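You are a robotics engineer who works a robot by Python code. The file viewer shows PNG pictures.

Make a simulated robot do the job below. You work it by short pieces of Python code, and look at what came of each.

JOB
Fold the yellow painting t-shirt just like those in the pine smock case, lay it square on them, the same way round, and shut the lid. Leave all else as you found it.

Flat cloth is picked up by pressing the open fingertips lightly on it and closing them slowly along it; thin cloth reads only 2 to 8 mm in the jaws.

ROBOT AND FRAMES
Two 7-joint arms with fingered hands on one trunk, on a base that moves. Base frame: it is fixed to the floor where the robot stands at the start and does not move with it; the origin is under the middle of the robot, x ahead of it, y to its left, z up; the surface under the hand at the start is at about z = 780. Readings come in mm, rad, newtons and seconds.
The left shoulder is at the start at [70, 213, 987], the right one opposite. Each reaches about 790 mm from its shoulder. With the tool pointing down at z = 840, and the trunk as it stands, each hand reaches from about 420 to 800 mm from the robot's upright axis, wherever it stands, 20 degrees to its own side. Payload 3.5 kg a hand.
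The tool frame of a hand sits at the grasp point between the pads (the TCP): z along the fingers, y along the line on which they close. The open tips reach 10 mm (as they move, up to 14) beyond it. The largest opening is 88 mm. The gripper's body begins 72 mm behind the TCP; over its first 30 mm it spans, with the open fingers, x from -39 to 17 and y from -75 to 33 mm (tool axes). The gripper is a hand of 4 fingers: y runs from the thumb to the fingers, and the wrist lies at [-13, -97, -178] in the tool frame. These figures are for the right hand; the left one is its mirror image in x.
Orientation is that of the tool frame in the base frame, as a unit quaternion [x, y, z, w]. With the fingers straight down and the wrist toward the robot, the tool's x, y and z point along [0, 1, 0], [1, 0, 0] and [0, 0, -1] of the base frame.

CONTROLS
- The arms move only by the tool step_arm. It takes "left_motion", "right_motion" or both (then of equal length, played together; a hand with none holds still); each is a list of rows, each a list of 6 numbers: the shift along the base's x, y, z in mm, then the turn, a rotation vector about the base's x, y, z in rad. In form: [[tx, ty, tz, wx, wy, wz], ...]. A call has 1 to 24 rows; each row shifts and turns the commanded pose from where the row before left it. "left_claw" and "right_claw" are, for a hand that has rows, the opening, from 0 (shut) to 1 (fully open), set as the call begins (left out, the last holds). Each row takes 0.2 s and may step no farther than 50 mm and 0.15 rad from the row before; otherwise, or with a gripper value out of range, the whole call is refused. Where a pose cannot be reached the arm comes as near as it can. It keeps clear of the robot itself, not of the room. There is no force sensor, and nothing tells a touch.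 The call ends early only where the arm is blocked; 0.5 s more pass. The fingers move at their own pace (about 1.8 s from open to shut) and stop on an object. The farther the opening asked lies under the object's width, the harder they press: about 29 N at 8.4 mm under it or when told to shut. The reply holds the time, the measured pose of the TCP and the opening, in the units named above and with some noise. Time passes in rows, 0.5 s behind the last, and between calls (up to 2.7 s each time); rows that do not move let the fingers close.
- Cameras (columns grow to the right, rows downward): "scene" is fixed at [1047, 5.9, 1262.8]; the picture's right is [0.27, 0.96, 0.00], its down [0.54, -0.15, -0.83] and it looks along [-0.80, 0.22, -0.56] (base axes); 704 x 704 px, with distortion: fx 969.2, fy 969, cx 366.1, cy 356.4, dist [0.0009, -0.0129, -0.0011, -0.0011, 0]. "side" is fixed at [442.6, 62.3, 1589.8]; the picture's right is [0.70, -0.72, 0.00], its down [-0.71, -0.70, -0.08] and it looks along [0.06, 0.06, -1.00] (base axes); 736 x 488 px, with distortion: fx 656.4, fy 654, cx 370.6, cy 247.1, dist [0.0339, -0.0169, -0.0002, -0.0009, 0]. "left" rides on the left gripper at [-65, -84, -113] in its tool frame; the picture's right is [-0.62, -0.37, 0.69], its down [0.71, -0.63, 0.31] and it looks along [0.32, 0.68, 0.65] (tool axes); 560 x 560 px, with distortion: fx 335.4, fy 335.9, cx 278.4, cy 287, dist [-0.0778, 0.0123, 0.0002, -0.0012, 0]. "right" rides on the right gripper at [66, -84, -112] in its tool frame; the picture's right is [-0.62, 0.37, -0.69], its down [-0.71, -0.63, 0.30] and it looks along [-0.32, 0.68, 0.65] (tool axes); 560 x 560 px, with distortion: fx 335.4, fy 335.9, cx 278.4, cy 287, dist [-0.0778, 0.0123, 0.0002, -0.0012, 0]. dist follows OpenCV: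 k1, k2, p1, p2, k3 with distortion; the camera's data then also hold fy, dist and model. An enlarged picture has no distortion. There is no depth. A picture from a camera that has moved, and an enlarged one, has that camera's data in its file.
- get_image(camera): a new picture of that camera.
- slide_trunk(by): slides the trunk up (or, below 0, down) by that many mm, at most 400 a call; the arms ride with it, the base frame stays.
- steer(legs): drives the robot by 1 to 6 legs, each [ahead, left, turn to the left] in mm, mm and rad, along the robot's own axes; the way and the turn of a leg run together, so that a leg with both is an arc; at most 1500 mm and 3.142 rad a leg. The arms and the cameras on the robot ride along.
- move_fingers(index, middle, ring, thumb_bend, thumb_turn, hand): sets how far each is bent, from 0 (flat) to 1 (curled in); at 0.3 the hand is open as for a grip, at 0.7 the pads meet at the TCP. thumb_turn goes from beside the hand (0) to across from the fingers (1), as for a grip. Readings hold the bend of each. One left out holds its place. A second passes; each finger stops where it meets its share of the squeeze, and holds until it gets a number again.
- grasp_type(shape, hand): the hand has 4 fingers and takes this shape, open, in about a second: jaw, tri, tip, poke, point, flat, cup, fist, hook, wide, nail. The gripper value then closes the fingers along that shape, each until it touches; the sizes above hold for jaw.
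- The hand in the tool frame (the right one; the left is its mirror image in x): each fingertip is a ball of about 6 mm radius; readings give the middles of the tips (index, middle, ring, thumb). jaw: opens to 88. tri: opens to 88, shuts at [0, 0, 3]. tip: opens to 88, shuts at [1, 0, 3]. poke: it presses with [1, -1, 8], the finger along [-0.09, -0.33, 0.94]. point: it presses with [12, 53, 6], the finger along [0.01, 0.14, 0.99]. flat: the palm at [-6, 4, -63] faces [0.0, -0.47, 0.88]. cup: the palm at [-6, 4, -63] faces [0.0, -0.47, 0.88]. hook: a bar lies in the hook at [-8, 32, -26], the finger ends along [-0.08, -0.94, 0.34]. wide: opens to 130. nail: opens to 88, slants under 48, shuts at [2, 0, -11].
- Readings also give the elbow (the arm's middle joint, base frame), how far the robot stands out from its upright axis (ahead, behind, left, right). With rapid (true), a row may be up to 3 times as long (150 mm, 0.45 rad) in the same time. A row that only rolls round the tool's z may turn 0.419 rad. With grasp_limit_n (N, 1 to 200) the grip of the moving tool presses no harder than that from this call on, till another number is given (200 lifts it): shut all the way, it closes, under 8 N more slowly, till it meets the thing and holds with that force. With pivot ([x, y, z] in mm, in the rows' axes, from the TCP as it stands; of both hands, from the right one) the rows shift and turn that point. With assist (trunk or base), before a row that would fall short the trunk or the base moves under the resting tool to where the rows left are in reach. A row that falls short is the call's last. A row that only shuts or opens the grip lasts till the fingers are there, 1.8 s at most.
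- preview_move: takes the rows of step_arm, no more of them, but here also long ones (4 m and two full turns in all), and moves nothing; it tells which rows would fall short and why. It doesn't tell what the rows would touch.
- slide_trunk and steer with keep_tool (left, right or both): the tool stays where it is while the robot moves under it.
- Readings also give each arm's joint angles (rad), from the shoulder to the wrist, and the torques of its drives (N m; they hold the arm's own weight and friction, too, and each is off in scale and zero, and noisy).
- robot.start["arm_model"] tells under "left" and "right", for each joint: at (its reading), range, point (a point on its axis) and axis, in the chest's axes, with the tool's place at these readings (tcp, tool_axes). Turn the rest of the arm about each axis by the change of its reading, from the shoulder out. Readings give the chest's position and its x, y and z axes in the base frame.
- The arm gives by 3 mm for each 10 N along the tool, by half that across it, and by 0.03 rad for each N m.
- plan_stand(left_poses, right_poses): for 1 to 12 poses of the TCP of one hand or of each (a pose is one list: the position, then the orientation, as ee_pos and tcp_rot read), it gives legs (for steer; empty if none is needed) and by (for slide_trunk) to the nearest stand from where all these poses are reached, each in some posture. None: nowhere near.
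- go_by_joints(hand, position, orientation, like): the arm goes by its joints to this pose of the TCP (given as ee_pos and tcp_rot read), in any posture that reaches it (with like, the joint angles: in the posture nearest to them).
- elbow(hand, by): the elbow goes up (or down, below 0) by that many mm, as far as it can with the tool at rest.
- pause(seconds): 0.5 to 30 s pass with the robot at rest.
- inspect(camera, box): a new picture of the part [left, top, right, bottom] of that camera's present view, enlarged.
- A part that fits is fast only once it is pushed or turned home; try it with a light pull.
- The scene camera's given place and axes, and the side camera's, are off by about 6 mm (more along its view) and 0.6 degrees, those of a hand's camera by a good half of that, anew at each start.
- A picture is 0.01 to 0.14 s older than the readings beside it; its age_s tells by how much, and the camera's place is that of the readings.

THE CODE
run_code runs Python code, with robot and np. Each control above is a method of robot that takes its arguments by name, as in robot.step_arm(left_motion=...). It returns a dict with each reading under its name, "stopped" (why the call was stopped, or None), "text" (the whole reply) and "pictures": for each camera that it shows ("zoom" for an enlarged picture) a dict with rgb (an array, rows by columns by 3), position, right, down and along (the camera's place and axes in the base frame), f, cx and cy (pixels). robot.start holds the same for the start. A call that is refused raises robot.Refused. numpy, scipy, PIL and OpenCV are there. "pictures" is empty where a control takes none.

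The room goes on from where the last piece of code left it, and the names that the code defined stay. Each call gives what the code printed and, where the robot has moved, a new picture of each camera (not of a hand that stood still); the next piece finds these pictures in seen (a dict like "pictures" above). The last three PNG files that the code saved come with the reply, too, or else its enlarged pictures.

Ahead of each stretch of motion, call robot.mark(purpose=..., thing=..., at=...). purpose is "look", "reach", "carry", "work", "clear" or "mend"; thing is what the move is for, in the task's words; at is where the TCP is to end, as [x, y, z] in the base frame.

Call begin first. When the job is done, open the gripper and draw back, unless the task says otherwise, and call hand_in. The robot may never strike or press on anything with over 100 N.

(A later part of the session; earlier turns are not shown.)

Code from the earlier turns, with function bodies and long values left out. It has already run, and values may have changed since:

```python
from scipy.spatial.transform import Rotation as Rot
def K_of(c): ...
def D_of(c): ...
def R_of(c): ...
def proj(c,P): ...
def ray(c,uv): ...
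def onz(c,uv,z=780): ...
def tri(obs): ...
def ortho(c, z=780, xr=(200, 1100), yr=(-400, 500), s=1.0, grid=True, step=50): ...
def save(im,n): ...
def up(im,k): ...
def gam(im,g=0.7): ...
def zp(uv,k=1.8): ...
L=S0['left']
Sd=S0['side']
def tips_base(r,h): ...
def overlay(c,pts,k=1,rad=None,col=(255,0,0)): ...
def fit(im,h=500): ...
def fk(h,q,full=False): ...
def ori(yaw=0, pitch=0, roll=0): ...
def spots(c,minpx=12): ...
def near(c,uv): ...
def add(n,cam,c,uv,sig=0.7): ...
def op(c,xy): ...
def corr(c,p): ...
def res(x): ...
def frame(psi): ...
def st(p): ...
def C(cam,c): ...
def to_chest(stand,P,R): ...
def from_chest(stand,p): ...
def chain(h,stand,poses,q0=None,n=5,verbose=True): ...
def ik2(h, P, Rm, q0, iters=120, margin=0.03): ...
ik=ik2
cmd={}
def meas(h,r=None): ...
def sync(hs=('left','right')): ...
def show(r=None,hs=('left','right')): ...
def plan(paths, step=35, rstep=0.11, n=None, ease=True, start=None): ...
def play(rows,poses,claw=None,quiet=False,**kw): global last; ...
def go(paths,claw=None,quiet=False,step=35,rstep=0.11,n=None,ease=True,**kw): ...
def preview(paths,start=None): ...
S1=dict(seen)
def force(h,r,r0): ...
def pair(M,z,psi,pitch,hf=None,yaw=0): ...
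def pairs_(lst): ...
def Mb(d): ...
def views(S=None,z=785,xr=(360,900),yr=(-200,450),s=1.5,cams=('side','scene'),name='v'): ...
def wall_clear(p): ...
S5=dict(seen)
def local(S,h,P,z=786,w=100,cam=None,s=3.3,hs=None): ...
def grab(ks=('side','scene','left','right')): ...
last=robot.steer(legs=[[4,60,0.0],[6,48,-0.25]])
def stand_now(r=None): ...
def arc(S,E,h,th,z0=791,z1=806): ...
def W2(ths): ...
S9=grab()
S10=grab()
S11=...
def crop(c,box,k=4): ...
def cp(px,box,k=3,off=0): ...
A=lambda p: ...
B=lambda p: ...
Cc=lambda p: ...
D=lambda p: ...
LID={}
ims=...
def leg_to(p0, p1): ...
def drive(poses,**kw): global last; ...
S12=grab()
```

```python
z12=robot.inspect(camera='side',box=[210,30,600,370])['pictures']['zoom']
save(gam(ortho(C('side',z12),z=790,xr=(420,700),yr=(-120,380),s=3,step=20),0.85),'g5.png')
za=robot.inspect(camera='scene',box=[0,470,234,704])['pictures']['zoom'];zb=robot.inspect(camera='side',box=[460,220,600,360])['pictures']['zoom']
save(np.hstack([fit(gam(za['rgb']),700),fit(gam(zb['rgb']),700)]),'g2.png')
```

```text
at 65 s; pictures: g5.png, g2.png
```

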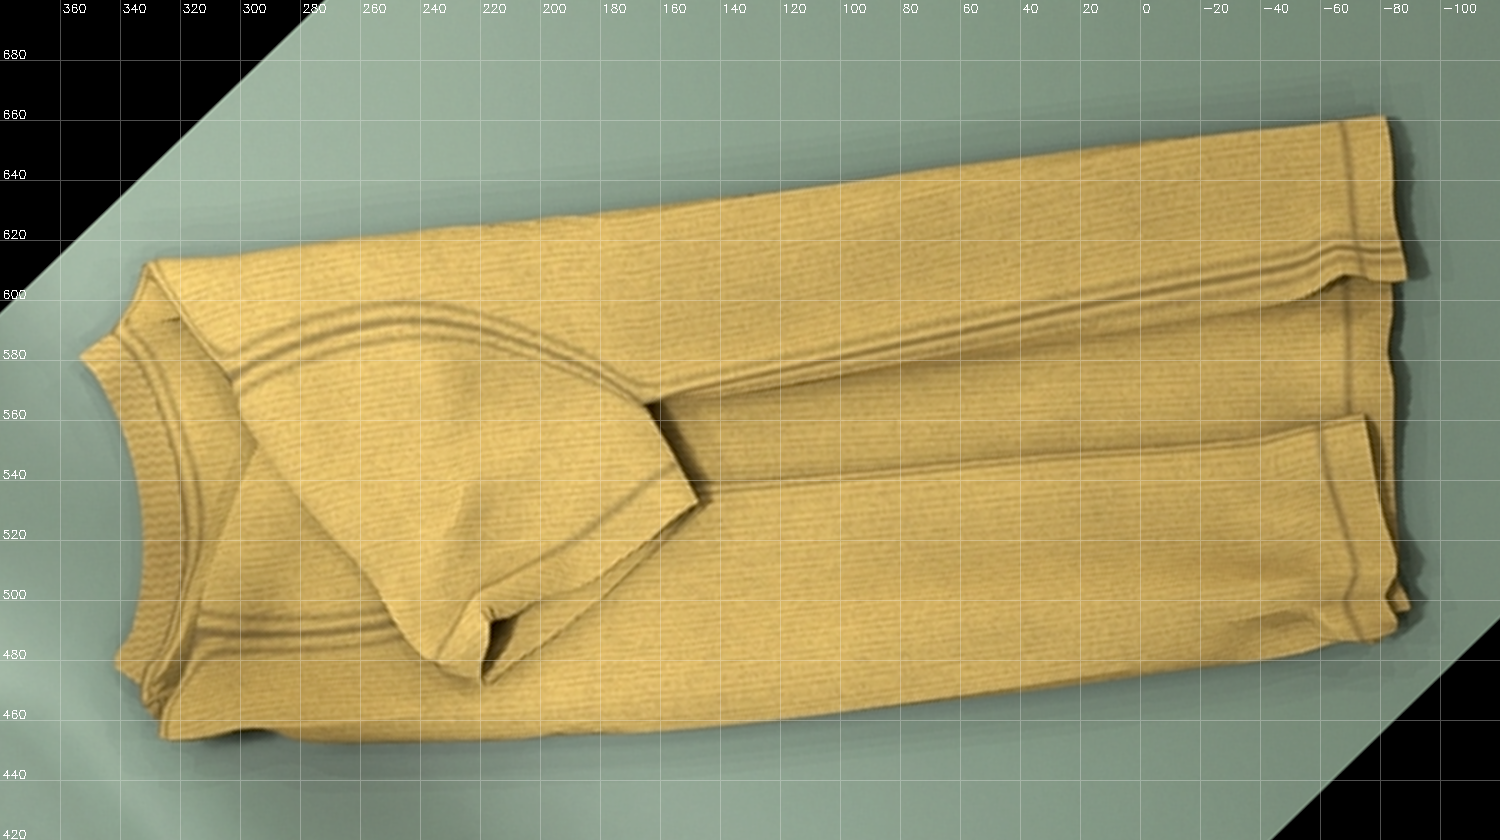

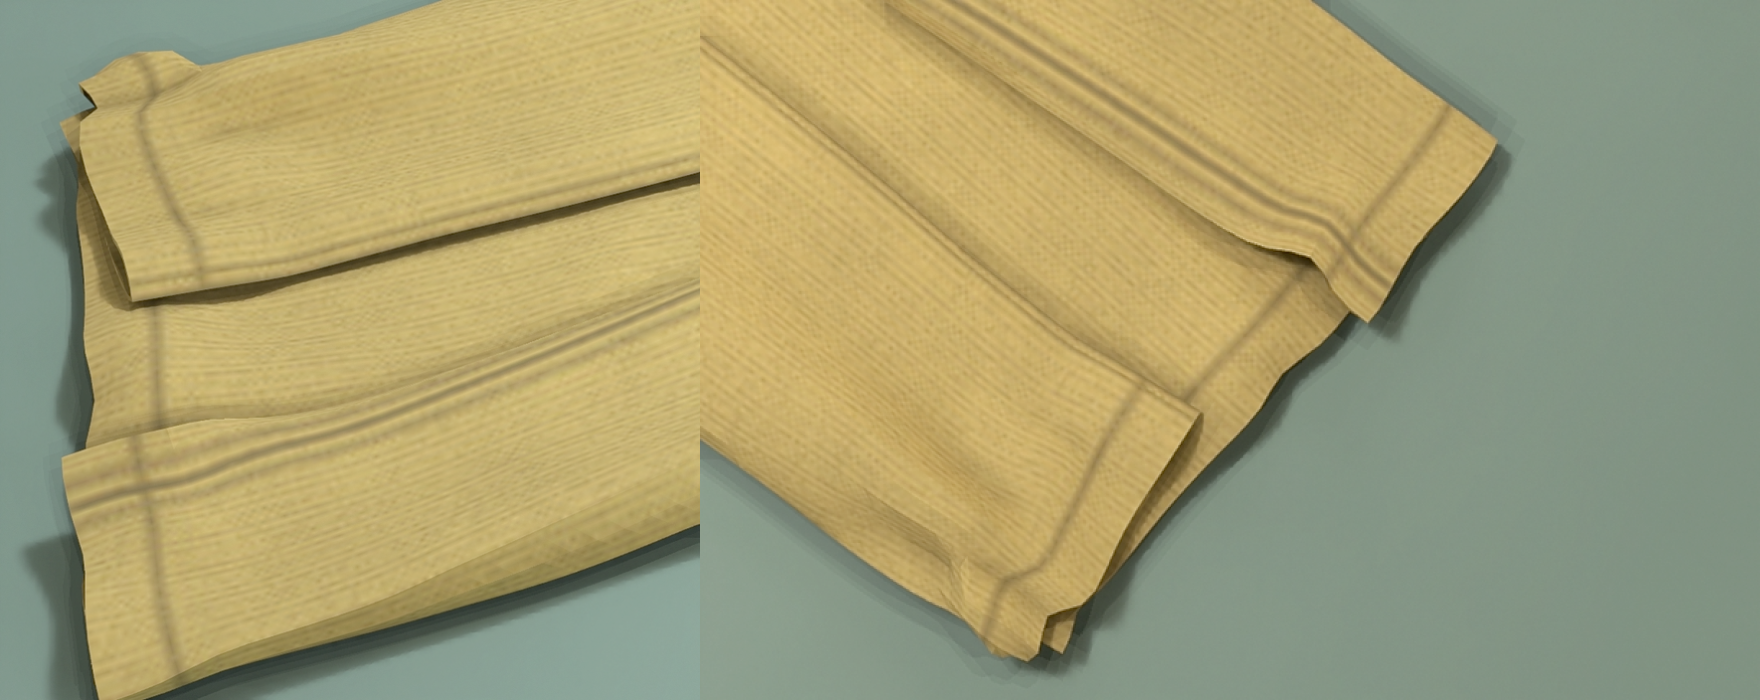

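```python
def hand_spheres(h,P,R):
    m=1 if h=='right' else -1
    S=[((-9,25,-15),24),((0,-20,-15),12),((-9,28,-50),30),((-5,-35,-55),22),((-11,0,-88),34),((-11,-40,-105),36),((-13,-64,-134),45),((-13,-97,-178),48),((70,-92,-120),26),((40,-90,-140),20)]
    return [(np.array(P)+R@np.array([m*c[0],c[1],c[2]]),r) for c,r in S]
def arm_spheres(h,stand,q):
    pts=from_chest(stand,fk(h,q,True)[2]);out=[]
    for a,b,n in((1,3,5),(3,4,5),(4,5,2)):
        for k in np.linspace(0,1,n): out.append((pts[a]+(pts[b]-pts[a])*k,52))
    return out
def gap(A,B): return min(np.linalg.norm(a-b)-ra-rb for a,ra in A for b,rb in B)
def test(stands,seq,q0=None,n=3):
    q={h:np.array((q0 or {}).get(h,[1.7,0.2,0.3,1.2,0.2,0.2,0.])) for h in('right','left')};prev=None
    for i,w in enumerate(seq):
        sd=stands[i] if isinstance(stands,list) else stands;s='';sph={}
        for h in('right','left'):
            P,R=to_chest(sd,*w[h])
            for k in([1] if prev is None else np.linspace(0,1,n+1)[1:]):
                if prev is None:Pk,Rk=P,R
                else:
                    P0,R0_=prev[h];Pk=P0+(P-P0)*k;Rk=Rot.from_rotvec(Rot.from_matrix(R@R0_.T).as_rotvec()*k).as_matrix()@R0_
                q[h],ep,er=ik(h,Pk,Rk,q[h])
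            sph[h]=hand_spheres(h,*w[h])+arm_spheres(h,sd,q[h])
            s+=' %s e%.0f q%s el%s'%(h[0],ep+100*er,np.round(q[h],1).tolist(),from_chest(sd,fk(h,q[h],True)[2][3]).round(0).astype(int).tolist())
        prev={h:to_chest(sd,*w[h]) for h in q}
        print(i,s,'gap %.0f'%gap(sph['right'],sph['left']))
    return q
def pr_(M,z,ang,hf,yR,yL,pR=0,pL=0):
    # ang: direction from the right hand to the left hand
    d=np.array([np.cos(np.radians(ang)),np.sin(np.radians(ang))]);M=np.array(M,float)
    return {'right':(np.r_[M-hf*d,z],ori(yR,pR)),'left':(np.r_[M+hf*d,z],ori(yL,pL))}
seq3=[pr_((574,-72),791,1,67,-60,-110),pr_((566,20),915,1,67,-60,-110,8,8),pr_((555,120),965,1,67,-60,-110,10,10),pr_((545,220),915,1,67,-60,-110,10,10),pr_((538,297),808,2,67,-60,-110,10,10),pr_((536,318),794,2,67,-50,-120),pr_((555,120),1040,2,67,-50,-120,0,0)]
for sd in[(600,525,-88,285),(600,550,-88,250)]:
    print(sd);test(sd,seq3)
print('two stands');test([(595,590,-87,140)]*2+[(590,680,-87,140)]+[(585,760,-87,140)]*4,seq3)
seq4=[pr_((925,38),1060,95,67,0,-50),pr_((1030,47),950,95,67,0,-50),pr_((1125,55),850,95,67,0,-50)]
for sd in[(810,530,-45,140),(800,540,-40,200)]:
    print(sd);test(sd,seq4)
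```

```text
(600, 525, -88, 285)
0  r e0 q[1.5, 0.0, 0.1, 1.0, -0.2, 0.1, -0.5] el[402, 156, 1217] l e0 q[1.4, -0.1, 0.5, 0.9, 0.2, 0.1, -0.6] el[785, 178, 1194] gap 33
1  r e0 q[2.0, 0.1, 0.1, 1.9, -0.4, 0.6, -0.7] el[373, 165, 1360] l e0 q[1.8, 0.1, 0.6, 1.8, 0.3, 0.7, -0.4] el[830, 172, 1329] gap 46
2  r e0 q[2.1, 0.1, -0.1, 2.4, -0.7, 0.9, -1.0] el[358, 180, 1397] l e0 q[1.9, 0.0, 0.8, 2.2, 0.8, 0.9, 0.1] el[809, 179, 1361] gap 49
3  r e8 q[1.4, 0.6, 0.2, 2.5, -1.4, 0.9, -2.4] el[228, 209, 1199] l e14 q[1.7, -0.4, 0.8, 2.3, 1.4, 1.1, 0.9] el[699, 190, 1285] gap 49
4  r e0 q[0.4, 0.9, 1.0, 2.2, -1.1, 0.6, -2.7] el[167, 374, 1090] l e0 q[0.9, 0.1, 0.9, 2.0, 1.0, 1.7, -0.2] el[833, 241, 1076] gap 49
5  r e0 q[0.7, 1.0, 0.8, 2.2, -0.8, 0.7, -2.5] el[164, 337, 1114] l e0 q[1.1, -0.1, 0.8, 2.1, 1.0, 1.4, -0.1] el[788, 211, 1117] gap 57
6  r e0 q[1.5, 1.0, 1.8, 2.4, 1.2, 0.4, -0.9] el[168, 251, 1256] l e0 q[1.8, 0.4, 1.3, 2.2, 1.1, 0.5, -0.3] el[915, 191, 1339] gap 57
(600, 550, -88, 250)
0  r e0 q[1.5, 0.0, 0.1, 1.0, -0.2, 0.0, -0.5] el[400, 178, 1202] l e0 q[1.5, -0.1, 0.5, 0.9, 0.2, 0.0, -0.6] el[783, 198, 1178] gap 33
1  r e0 q[2.1, 0.1, 0.1, 1.9, -0.3, 0.5, -0.6] el[368, 200, 1352] l e0 q[1.9, 0.1, 0.6, 1.8, 0.3, 0.6, -0.4] el[832, 203, 1321] gap 46
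2  r e0 q[2.3, 0.1, -0.0, 2.4, -0.5, 0.7, -0.8] el[355, 231, 1406] l e0 q[2.1, 0.0, 0.8, 2.2, 0.7, 0.8, 0.0] el[817, 221, 1368] gap 49
3  r e22 q[1.7, 0.2, -0.2, 2.5, -1.4, 0.9, -1.8] el[336, 182, 1261] l e3 q[1.8, -0.4, 0.8, 2.4, 1.4, 1.0, 1.0] el[697, 220, 1290] gap 49
4  r e0 q[0.6, 1.0, 0.9, 2.3, -1.1, 0.7, -2.7] el[161, 373, 1076] l e28 q[1.4, -0.4, 0.6, 2.1, 1.4, 1.2, 0.9] el[701, 225, 1158] gap 49
5  r e0 q[1.0, 0.9, 0.6, 2.3, -0.9, 0.8, -2.4] el[170, 315, 1114] l e1 q[1.3, -0.4, 0.7, 2.1, 1.4, 1.2, 0.7] el[700, 230, 1145] gap 57
6  r e0 q[2.6, -0.1, -0.1, 2.3, -0.5, 0.2, -0.7] el[411, 304, 1480] l e0 q[1.9, 0.4, 1.4, 2.2, 1.1, 0.4, -0.4] el[920, 226, 1330] gap 57
two stands
0  r e0 q[1.8, 0.1, 0.2, 1.1, -0.1, -0.1, -0.5] el[391, 215, 1167] l e0 q[1.7, -0.1, 0.5, 0.9, 0.3, -0.1, -0.5] el[783, 236, 1137] gap 33
1  r e0 q[2.3, 0.2, 0.2, 1.9, -0.2, 0.2, -0.5] el[353, 279, 1312] l e0 q[2.2, 0.1, 0.7, 1.7, 0.4, 0.2, -0.4] el[836, 278, 1280] gap 46
2  r e0 q[2.5, 0.2, 0.2, 1.9, -0.2, 0.1, -0.5] el[336, 401, 1344] l e0 q[2.3, 0.1, 0.7, 1.8, 0.4, 0.2, -0.3] el[836, 390, 1311] gap 49
3  r e0 q[2.4, 0.2, 0.1, 2.0, -0.2, 0.3, -0.6] el[326, 460, 1321] l e0 q[2.2, 0.1, 0.7, 1.9, 0.4, 0.4, -0.3] el[822, 453, 1289] gap 49
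4  r e0 q[2.1, 0.3, 0.1, 2.2, -0.4, 0.7, -0.9] el[309, 414, 1243] l e0 q[2.0, -0.0, 0.6, 2.0, 0.4, 0.8, -0.2] el[792, 421, 1225] gap 49
5  r e0 q[2.1, 0.2, 0.1, 2.1, -0.3, 0.4, -0.9] el[329, 415, 1254] l e0 q[2.0, 0.0, 0.6, 2.0, 0.3, 0.5, -0.4] el[799, 423, 1230] gap 57
6  r e0 q[2.4, 0.1, 0.2, 1.3, -0.2, -0.6, -0.5] el[354, 453, 1319] l e0 q[2.3, -0.0, 0.6, 1.2, 0.3, -0.5, -0.6] el[797, 457, 1296] gap 57
(810, 530, -45, 140)
0  r e0 q[2.6, 1.1, 0.7, 1.8, 1.0, -0.6, -1.6] el[595, 86, 1252] l e32 q[2.4, -0.4, 1.5, 1.5, 1.3, -0.1, 0.2] el[1043, 408, 1320] gap 43
1  r e0 q[2.2, 0.9, 0.8, 1.7, 0.6, -0.3, -1.4] el[687, 53, 1232] l e0 q[2.2, -0.3, 1.2, 1.5, 1.2, 0.1, 0.2] el[1085, 381, 1269] gap 43
2  r e0 q[1.8, 0.6, 0.9, 1.4, 0.4, -0.2, -1.4] el[794, 50, 1176] l e0 q[1.8, -0.1, 1.2, 1.5, 1.1, 0.4, -0.0] el[1174, 389, 1179] gap 43
(800, 540, -40, 200)
0  r e0 q[2.6, 1.3, 0.7, 1.8, 1.0, -0.4, -1.6] el[592, 74, 1266] l e50 q[2.1, -0.4, 1.6, 1.5, 1.3, 0.1, 0.1] el[1078, 409, 1323] gap 43
1  r e0 q[2.1, 1.0, 0.7, 1.7, 0.5, -0.2, -1.5] el[695, 45, 1260] l e2 q[1.7, -0.4, 1.5, 1.3, 1.4, 0.5, -0.1] el[1106, 386, 1209] gap 43
2  r e0 q[1.7, 0.6, 0.8, 1.3, 0.3, -0.2, -1.4] el[809, 50, 1200] l e0 q[1.4, -0.1, 1.5, 1.2, 1.1, 0.7, -0.5] el[1165, 425, 1132] gap 43
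at 65 s; pictures: none, as the robot has not moved
```

```python
p0=last['robot x, y, heading'];lg=leg_to(p0,(600,590,np.radians(-88)))
for k in np.linspace(0.1,1,10):
    th=lg[2]*k;V=np.array([[np.sin(th),-(1-np.cos(th))],[1-np.cos(th),np.sin(th)]])/lg[2];c,s=np.cos(p0[2]),np.sin(p0[2])
    p=np.array(p0[:2])+np.array([[c,-s],[s,c]])@V@np.array(lg[:2]);print(p.round(0),round(np.linalg.norm(p-[315,350])),end='; ')
drive([(600,590,-88)])
S13=grab()
print(stand_now())
save(np.hstack([local(S13,'left',(600,50),z=788,w=180,s=2),local(S13,'right',(560,-20),z=788,w=180,s=2)]),'o.png')
```

```text
[103. 794.] 491; [166. 803.] 476; [229. 803.] 461; [292. 795.] 446; [353. 779.] 431; [412. 755.] 417; [467. 724.] 403; [517. 685.] 391; [562. 640.] 381; [600. 590.] 373; [[540.41, 330.42, -1.33]]
t 69.4 stopped None base [611.5, 616.5, -1.49] chest z 1127.5
  left [746.6 158.1 898.6] lag [0. 0. 0.] [0. 0. 0.] open 27.5 elbow [884.3, 355.2, 1328.4] q [ 2.41  0.18  0.47  2.19  0.35  0.36 -0.16]
  right [495.1   8.6 900.3] lag [0. 0. 0.] [0. 0. 0.] open 27.4 elbow [247.5, 278.1, 1142.6] q [ 1.64  0.73  1.48  1.68  0.96  0.46 -0.9 ]
(611.5, 616.5, np.float64(-85.37071147449267), 140.5)
at 69 s; pictures: scene, right, left, side, o.png
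```

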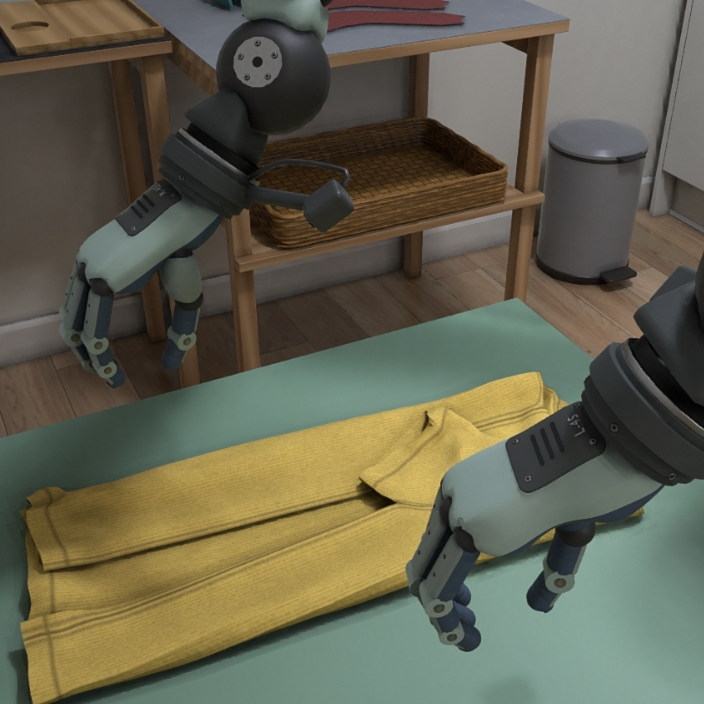

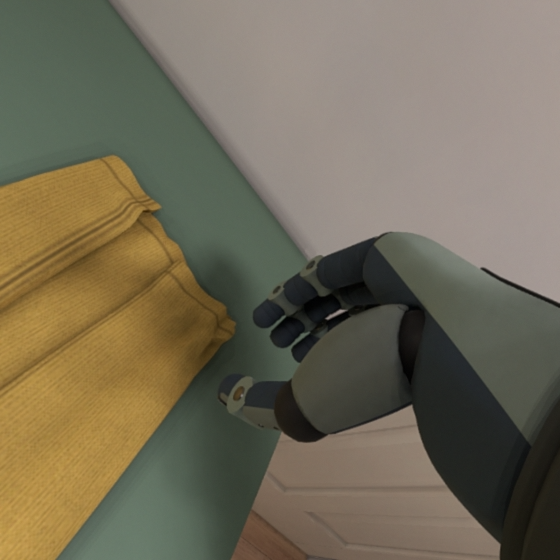

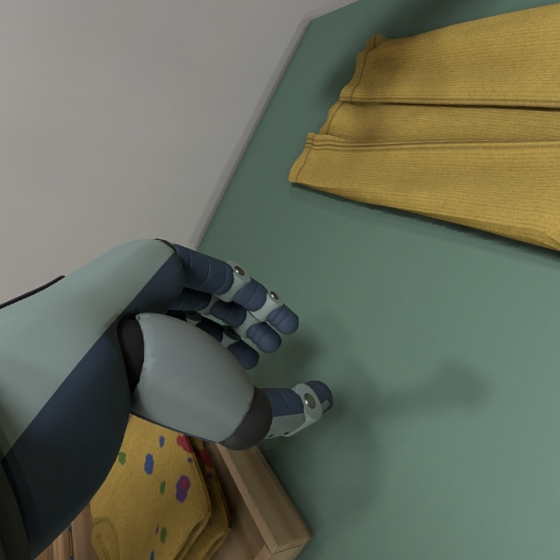

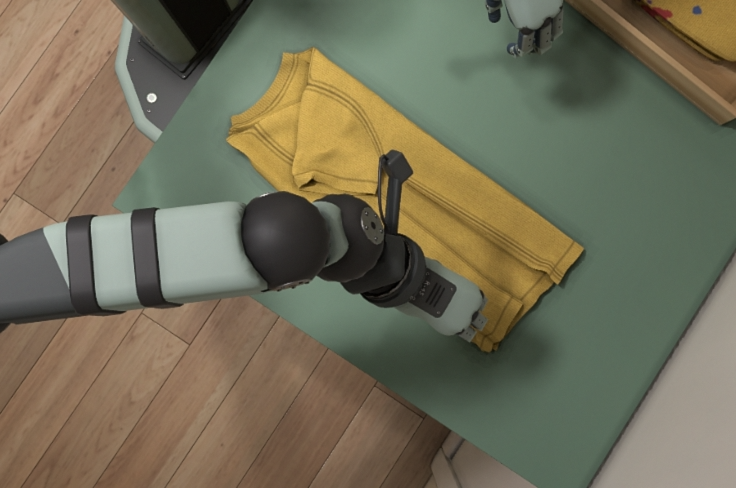

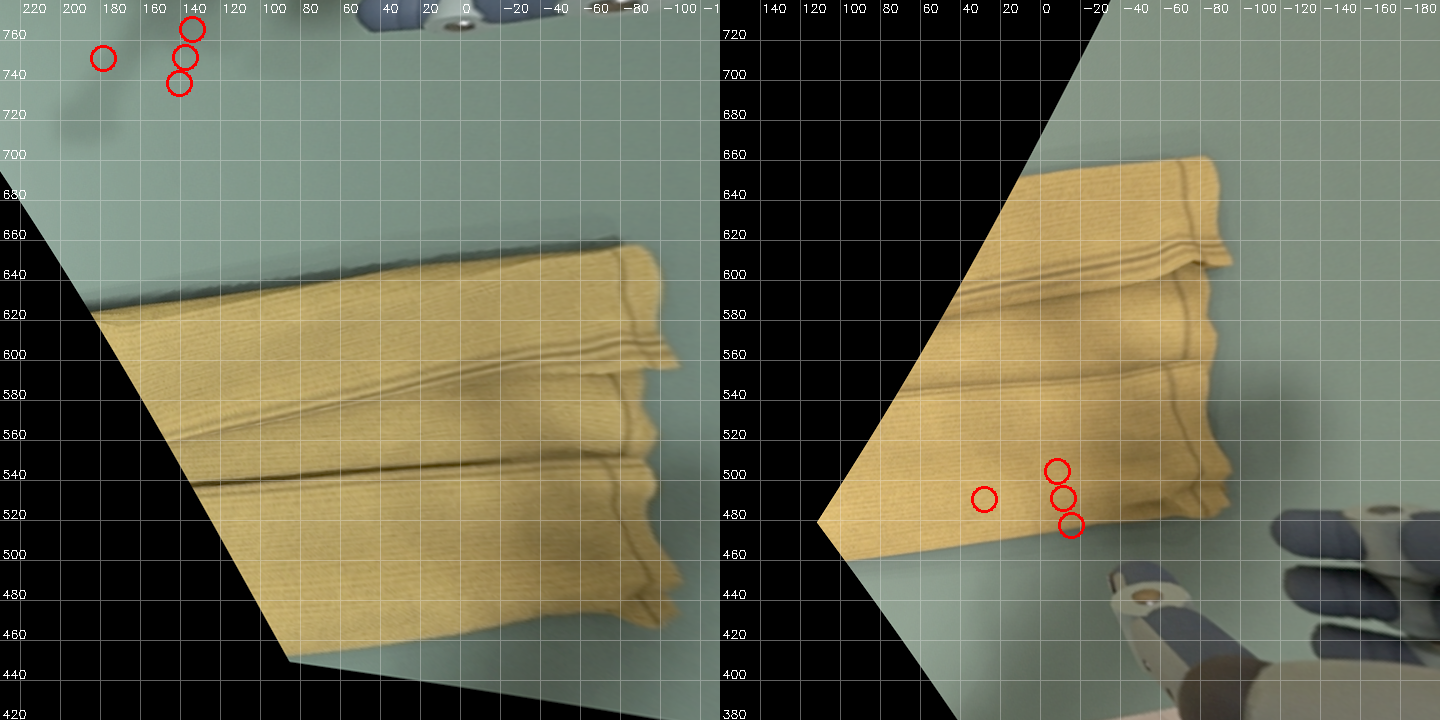

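```python
GR3=np.array([508.,-75.]);GL3=np.array([640.,-73.]);yR,yL=-60,-110
def both(zr,zl=None,dR=(0,0),dL=(0,0),p=0): return {'right':(np.r_[GR3+dR,zr],ori(yR,p)),'left':(np.r_[GL3+dL,zr if zl is None else zl],ori(yL,p))}
preview(pairs_([both(850),both(790)]))
q0={h:last[h+'_joint angles'] for h in('left','right')}
for sd in[stand_now(),(608,585,-88,140)]:
    test(sd,[{h:cmd[h] for h in cmd},both(850),both(790)],q0=q0)
```

```text
every row is in reach
left fingertips at the last pose, as now bent (base frame): [[629.0, -89.0, 786.0], [641.0, -95.0, 786.0], [655.0, -100.0, 789.0], [647.0, -54.0, 787.0]]
right fingertips at the last pose, as now bent (base frame): [[523.0, -89.0, 786.0], [511.0, -96.0, 787.0], [499.0, -103.0, 790.0], [499.0, -58.0, 788.0]]
0  r e0 q[1.6, 0.7, 1.5, 1.7, 1.0, 0.4, -0.9] el[250, 276, 1141] l e0 q[2.4, 0.2, 0.5, 2.2, 0.4, 0.3, -0.2] el[888, 352, 1327] gap 157
1  r e0 q[1.6, 0.4, 1.4, 0.9, 0.7, -0.1, -1.4] el[334, 241, 1120] l e0 q[1.7, -0.2, 0.6, 0.6, 0.4, -0.4, -0.6] el[770, 273, 1129] gap 31
2  r e0 q[1.4, 0.4, 1.3, 0.8, 0.6, -0.1, -1.5] el[348, 241, 1086] l e0 q[1.4, -0.3, 0.2, 0.3, 0.1, -0.5, -0.3] el[756, 283, 1065] gap 31
0  r e0 q[1.6, 0.7, 1.5, 1.8, 1.0, 0.5, -0.8] el[239, 257, 1142] l e0 q[2.4, 0.3, 0.5, 2.3, 0.4, 0.4, -0.1] el[896, 321, 1332] gap 157
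1  r e0 q[1.6, 0.4, 1.4, 1.1, 0.8, 0.0, -1.4] el[307, 225, 1121] l e0 q[1.9, -0.1, 0.6, 1.0, 0.3, -0.2, -0.5] el[797, 233, 1186] gap 31
2  r e0 q[1.5, 0.4, 1.3, 1.0, 0.6, 0.0, -1.4] el[318, 225, 1088] l e0 q[1.7, -0.1, 0.7, 0.9, 0.4, -0.1, -0.6] el[798, 227, 1132] gap 31
at 69 s; pictures: scene, side
```

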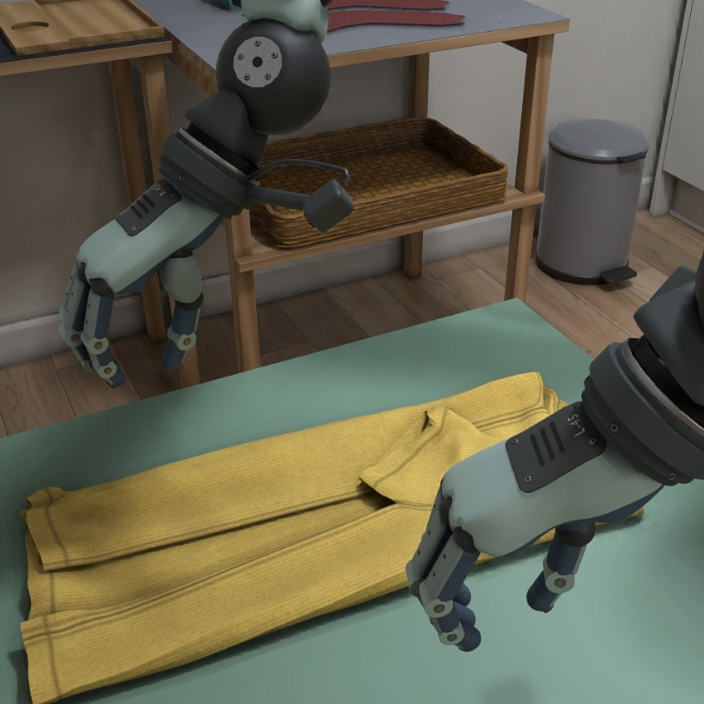

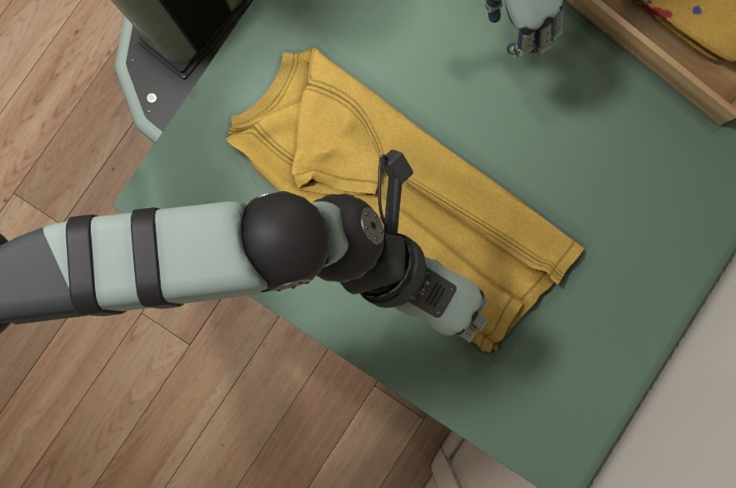

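```python
robot.mark(purpose='reach',thing="yellow t-shirt's hem corners",at=[508.,-75.,791.])
drive([(608,587,-88)])
W={'right':[([500,-50,880],ori(-68,2)),(np.r_[GR3,828],ori(yR))],'left':[([660,-25,880],ori(-108,0)),(np.r_[GL3,828],ori(yL))]}
rows,poses=plan(W,step=30)
t=robot.preview_move(left_motion=rows['left'],right_motion=rows['right'])['text'];print(t)
if t.startswith('every'):
    play(rows,poses,claw=0.38)
    S14=grab()
    save(np.hstack([local(S14,'left',(600,-60),z=790,w=110,s=3,hs=['left','right']),local(S14,'right',(550,-60),z=790,w=110,s=3,hs=['left','right'])]),'o.png')
```

```text
[[29.25, -5.2, -0.05]]
t 71.0 stopped None base [602.1, 589.8, -1.53] chest z 1128.8
  left [721.3 121.7 897. ] lag [0. 0. 0.] [0. 0. 0.] open 27.5 elbow [867.8, 313.5, 1330.0] q [ 2.41  0.18  0.47  2.19  0.35  0.36 -0.16]
  right [464.6 -15.6 899.1] lag [0. 0. 0.] [0. 0. 0.] open 27.4 elbow [229.8, 264.3, 1143.6] q [ 1.64  0.73  1.48  1.68  0.97  0.46 -0.9 ]
every row is in reach
left fingertips at the last pose, as now bent (base frame): [[629.0, -89.0, 825.0], [642.0, -95.0, 825.0], [655.0, -99.0, 828.0], [647.0, -54.0, 826.0]]
right fingertips at the last pose, as now bent (base frame): [[522.0, -89.0, 826.0], [510.0, -96.0, 826.0], [498.0, -103.0, 829.0], [498.0, -57.0, 827.0]]
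t 73.4 stopped None base [602.1, 589.9, -1.53] chest z 1128.0
  right [507.8 -74.9 829.3] lag [-0.2  0.1  1.3] [-0.005 -0.003 -0.002] open 32.9 elbow [303.9, 228.5, 1115.6] q [ 1.54  0.45  1.35  1.12  0.71  0.06 -1.37]
  left [641.1 -75.2 827.9] lag [ 1.1 -2.2 -0.1] [ 0.002 -0.002  0.005] open 33.4 elbow [786.1, 234.0, 1177.2] q [ 1.83 -0.13  0.43  1.02  0.23 -0.17 -0.38]
at 73 s; pictures: scene, right, left, side, o.png
```

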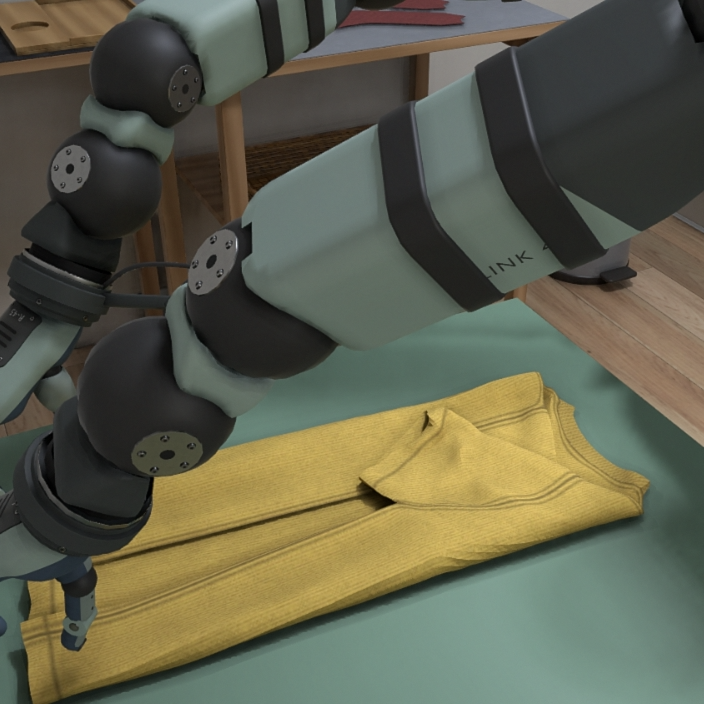

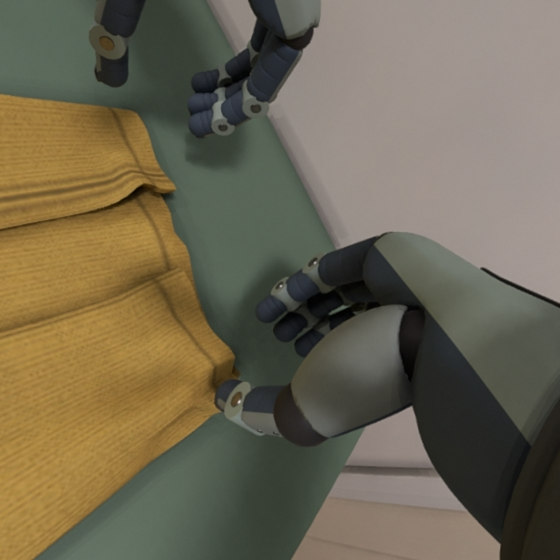

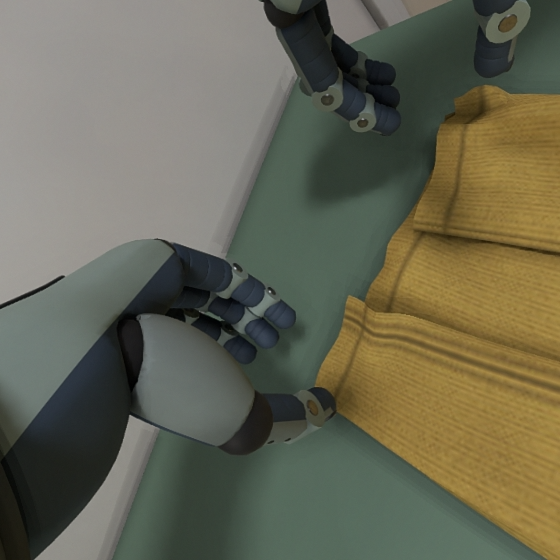

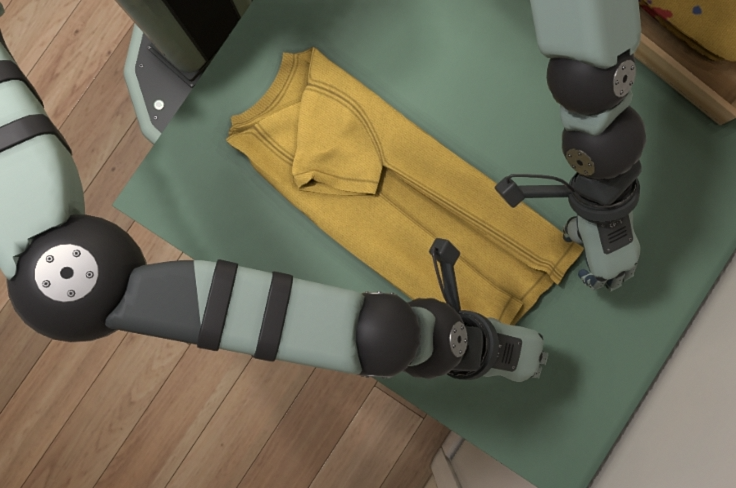

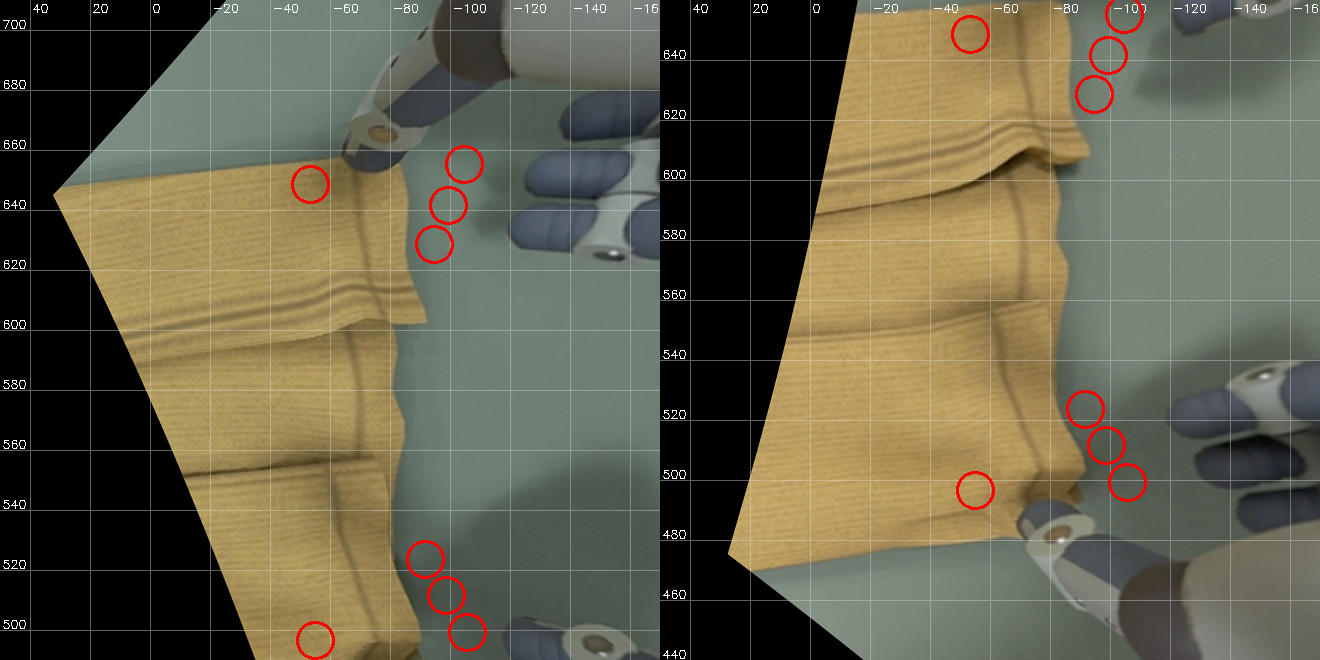

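```python
sync()
GR3=np.array([509.,-76.]);GL3=np.array([637.,-75.])
go(pairs_([both(803,p=-2),both(790.5,p=-3)]),step=10)
for h in('left','right'):print(h,tips_base(last,h).round(1).tolist())
if not last['stopped']:
    go(pairs_([both(790,p=-3)]),n=1,claw=0.2)
    for h in('left','right'):print(h,tips_base(last,h).round(1).tolist())
    go(pairs_([both(790,p=-3)]),n=3,claw=0.0)
    for h in('left','right'):print(h,tips_base(last,h).round(1).tolist())
S15=grab();views(S15,cams=('side',),z=788)
```

```text
t 75.0 stopped None base [602.1, 589.9, -1.53] chest z 1129.1
  right [510.3 -76.  791.4] lag [1.3 0.  0.9] [-0.    -0.002 -0.002] open 33.1 elbow [331.3, 222.8, 1092.6] q [ 1.46  0.35  1.35  0.94  0.71  0.01 -1.44]
  left [636.  -71.8 792. ] lag [-1.   3.2  1.5] [-0.007  0.004 -0.003] open 33.5 elbow [772.0, 235.2, 1142.7] q [ 1.71 -0.17  0.4   0.87  0.22 -0.23 -0.39]
left [[623.4, -91.1, 787.7], [636.3, -95.9, 788.2], [649.8, -101.5, 790.8], [643.7, -50.2, 790.6]]
right [[526.0, -92.9, 787.4], [514.0, -99.6, 787.5], [501.6, -107.0, 790.3], [499.1, -56.2, 791.6]]
t 76.4 stopped None base [602.1, 589.9, -1.53] chest z 1129.0
  right [509.6 -76.3 790.4] lag [ 0.6 -0.3  0.4] [-0.    -0.002 -0.002] open 13.3 elbow [331.3, 222.8, 1092.6] q [ 1.46  0.35  1.35  0.94  0.71  0.01 -1.44]
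  left [635.6 -73.  791.4] lag [-1.4  2.   1.4] [-0.003  0.002 -0.001] open 12.0 elbow [772.0, 235.2, 1142.7] q [ 1.71 -0.18  0.4   0.87  0.22 -0.23 -0.39]
left [[626.9, -81.1, 788.7], [641.7, -84.9, 788.5], [653.4, -89.6, 791.4], [636.3, -70.2, 792.7]]
right [[518.2, -83.1, 788.0], [507.4, -90.2, 787.6], [493.5, -95.1, 790.1], [508.9, -72.8, 792.5]]
t 77.7 stopped None base [602.1, 589.9, -1.53] chest z 1129.0
  right [510.2 -74.5 790.4] lag [1.2 1.5 0.4] [-0.    -0.002 -0.002] open 5.8 elbow [331.3, 222.8, 1092.6] q [ 1.46  0.35  1.35  0.94  0.71  0.01 -1.44]
  left [636.  -72.4 791.3] lag [-1.   2.6  1.3] [-0.003  0.002 -0.001] open 2.2 elbow [772.0, 235.2, 1142.7] q [ 1.71 -0.17  0.4   0.87  0.22 -0.23 -0.39]
left [[626.6, -80.8, 787.0], [645.1, -75.4, 791.0], [656.7, -82.4, 791.7], [633.4, -72.8, 791.8]]
right [[519.6, -80.2, 786.9], [506.2, -85.3, 787.7], [491.9, -89.5, 790.0], [509.6, -71.9, 790.4]]
at 78 s; pictures: scene, right, left, side, v_side.png
```

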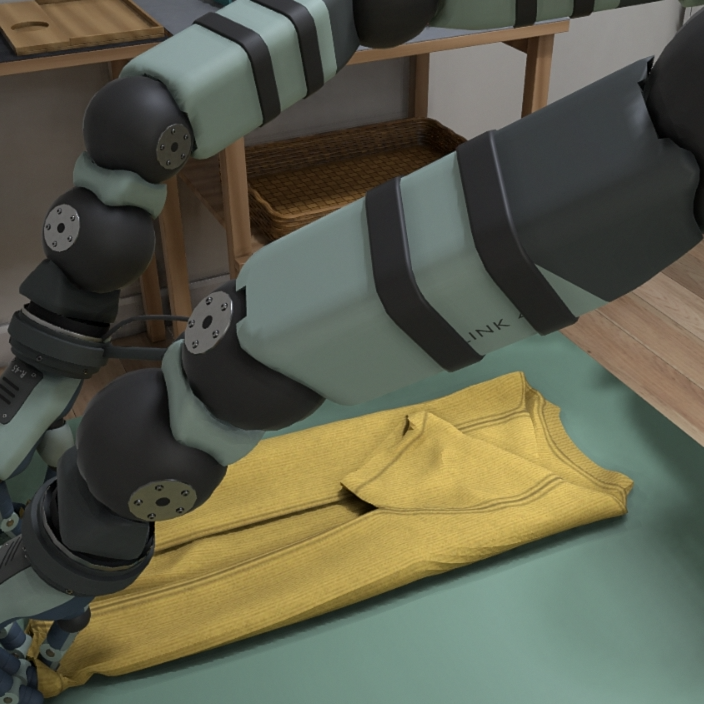

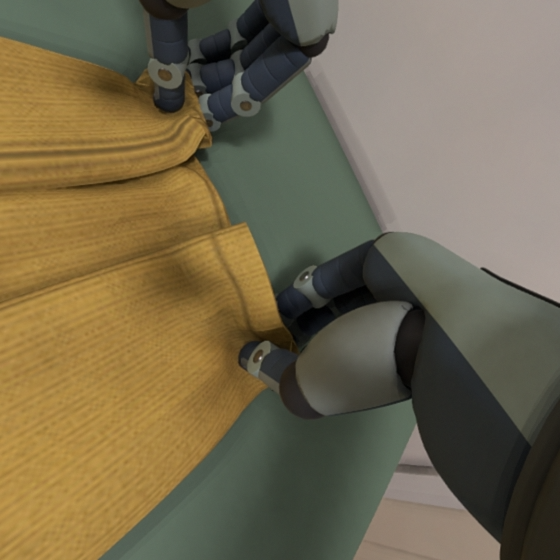

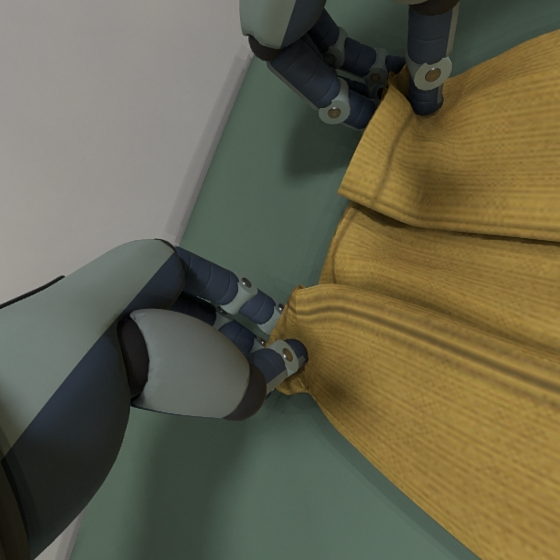

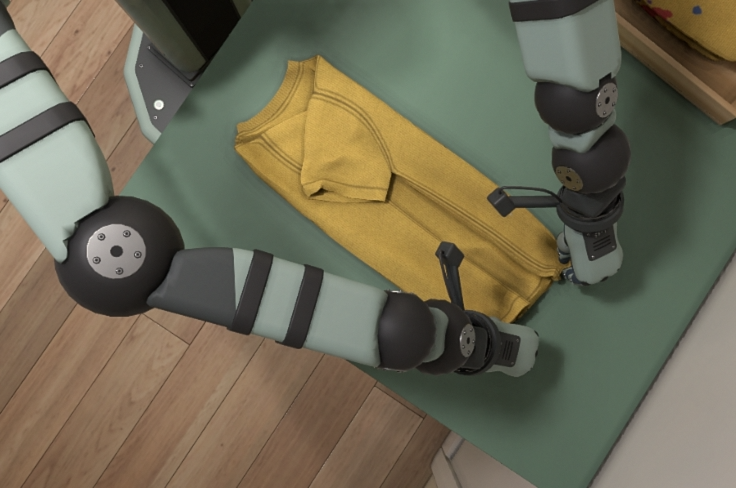

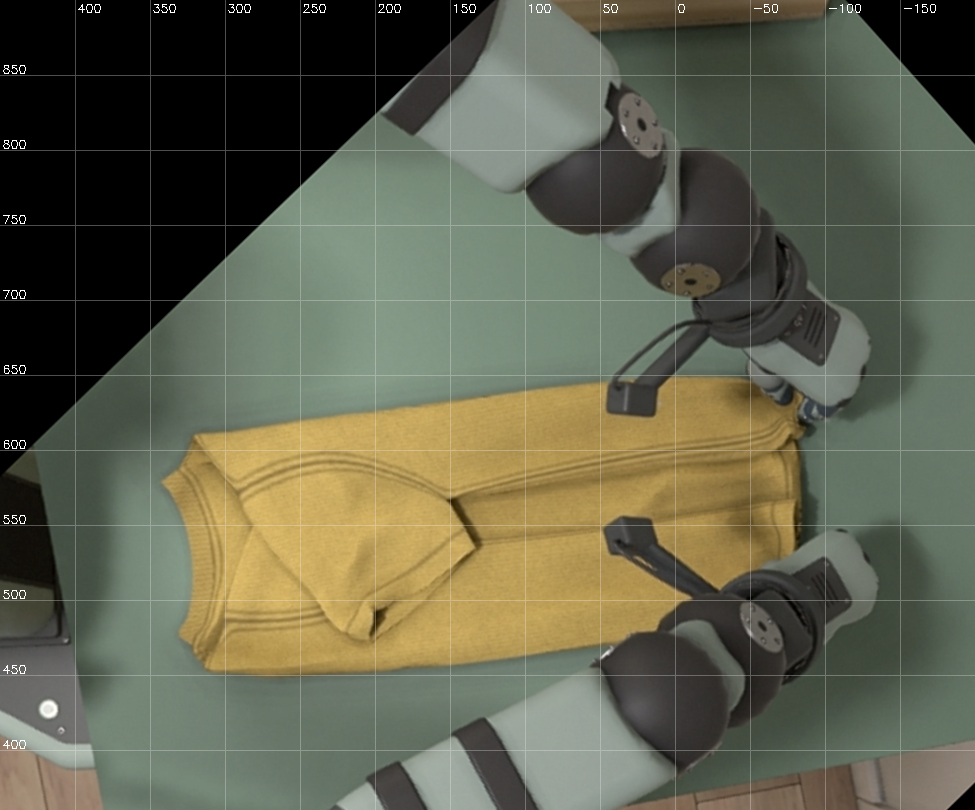

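```python
sync()
S3R=cmd['right'][0][:2].copy();S3L=cmd['left'][0][:2].copy();E3R=np.array([461.,285.]);E3L=np.array([604.,293.])
def W3(ths,h=152):
    out=[]
    for t in ths:
        pR=arc(S3R,E3R,h,t,791,812);pL=arc(S3L,E3L,h,t,791,812)
        f=(1-np.cos(np.radians(t)))/2;f=0.8*f+0.2*t/180
        extra=8.5*(min(1,t/35)-f)
        pR[0]-=extra;pL[0]+=extra
        pt=-3+18*t/180
        out.append({'right':(pR,ori(yR,pt)),'left':(pL,ori(yL,pt))})
    return pairs_(out)
preview(W3([10,25,45,65]))
robot.mark(purpose='work',thing='yellow t-shirt: fold the hem up to the shoulders',at=[461.,285.,812.])
go(W3([8,16,26]),step=16)
```

```text
every row is in reach
left fingertips at the last pose, as now bent (base frame): [[623.0, 30.0, 932.0], [643.0, 37.0, 936.0], [654.0, 30.0, 936.0], [629.0, 38.0, 937.0]]
right fingertips at the last pose, as now bent (base frame): [[498.0, 27.0, 933.0], [485.0, 22.0, 933.0], [471.0, 18.0, 935.0], [488.0, 36.0, 935.0]]
t 80.1 stopped None base [602.1, 589.9, -1.53] chest z 1128.5
  right [500.3 -50.6 861.8] lag [-0.8 -1.   1.1] [0.009 0.001 0.   ] open 3.8 elbow [282.4, 237.7, 1131.6] q [ 1.6   0.53  1.39  1.28  0.81  0.09 -1.31]
  left [638.3 -46.5 860.6] lag [-1.2  0.6 -0.1] [ 0.008  0.004 -0.001] open 0.0 elbow [791.8, 242.9, 1224.0] q [ 1.99 -0.1   0.46  1.24  0.24 -0.12 -0.34]
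at 80 s; pictures: scene, right, left, side
```

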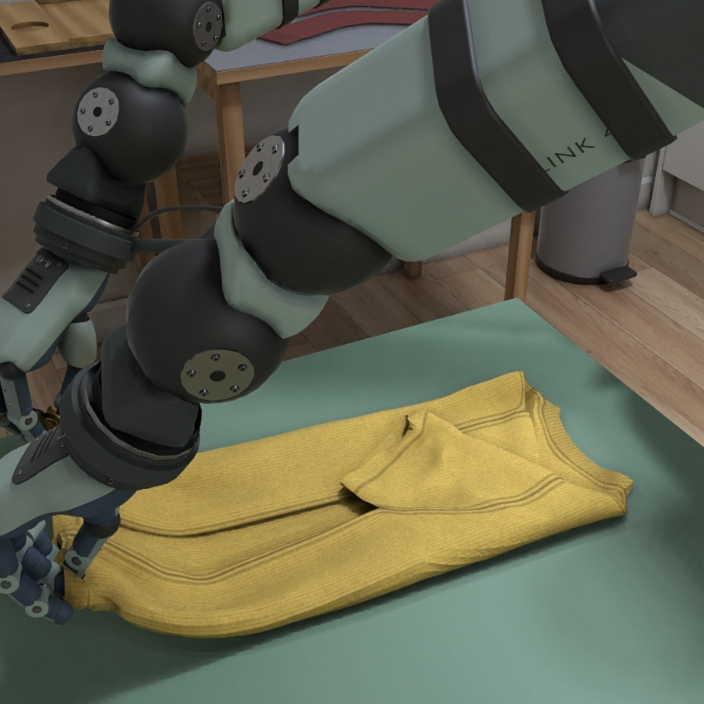

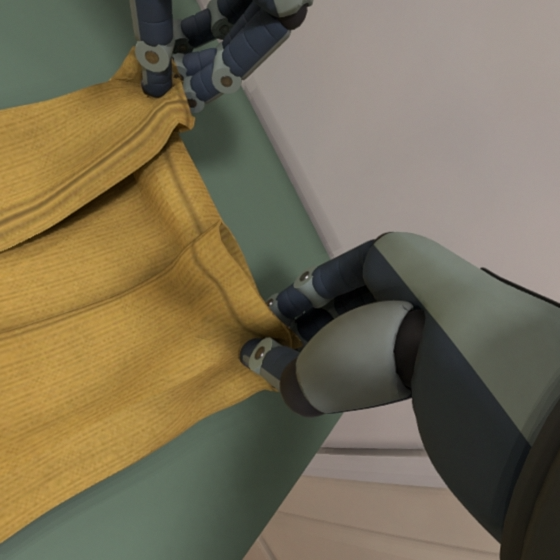

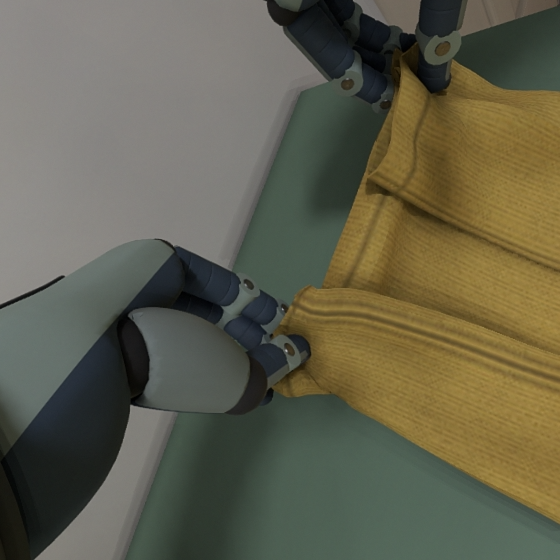

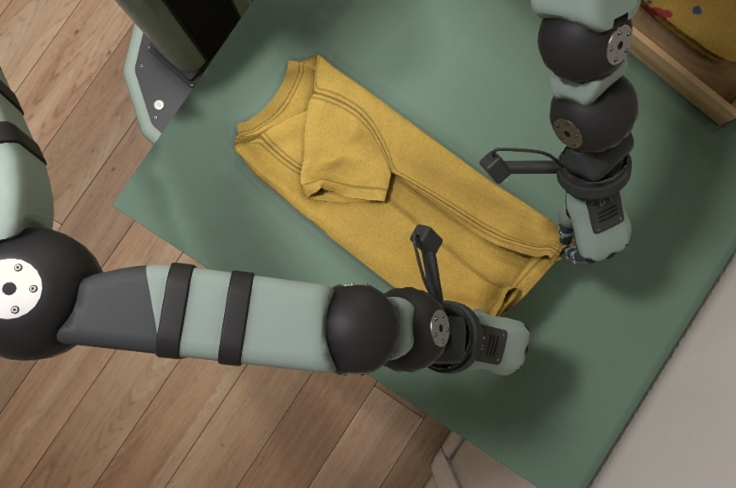

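```python
go(W3([36,48,65]),step=20)
if not last['stopped']:
    b=last['robot x, y, heading'];drive([(b[0]-17,b[1]+163,np.degrees(b[2]))])
    preview(W3([130,145,160,172,180]))
    print({h:[np.round(p[0]) for p in w] for h,w in W3([115,130,145,160,180]).items()})
```

```text
t 82.4 stopped None base [602.1, 589.9, -1.53] chest z 1128.6
  right [486.6  31.3 931.8] lag [-2.8 -3.2 -4.5] [0.006 0.004 0.001] open 2.8 elbow [212.6, 279.1, 1159.1] q [ 1.73  0.81  1.49  1.84  0.97  0.24 -1.08]
  left [631.7  38.5 934.9] lag [-0.5  0.1 -1.4] [ 0.002 -0.003 -0.003] open 0.0 elbow [814.9, 296.7, 1315.5] q [ 2.33  0.    0.59  1.78  0.34  0.12 -0.21]
[[-163.56, -10.34, 0.0]]
t 84.3 stopped None base [591.1, 746.8, -1.538] chest z 1129.3
  left [616.7 200.1 937. ] lag [0. 0. 0.] [0. 0. 0.] open 0.0 elbow [802.9, 456.4, 1315.3] q [ 2.34  0.    0.59  1.79  0.34  0.12 -0.21]
  right [471.4 193.6 935.9] lag [0. 0. 0.] [0. 0. 0.] open 2.7 elbow [195.3, 440.9, 1164.4] q [ 1.73  0.81  1.49  1.84  0.97  0.24 -1.08]
every row is in reach
left fingertips at the last pose, as now bent (base frame): [[596.0, 282.0, 809.0], [613.0, 291.0, 810.0], [627.0, 285.0, 811.0], [601.0, 291.0, 813.0]]
right fingertips at the last pose, as now bent (base frame): [[472.0, 276.0, 809.0], [457.0, 274.0, 809.0], [443.0, 270.0, 809.0], [463.0, 284.0, 810.0]]
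{'right': [array([473., 176., 942.]), array([469., 214., 923.]), array([466., 245., 895.]), array([463., 268., 862.]), array([461., 285., 812.])], 'left': [array([616., 182., 942.]), array([612., 220., 923.]), array([609., 252., 895.]), array([606., 276., 862.]), array([604., 293., 812.])]}
at 84 s; pictures: scene, right, left, side
```

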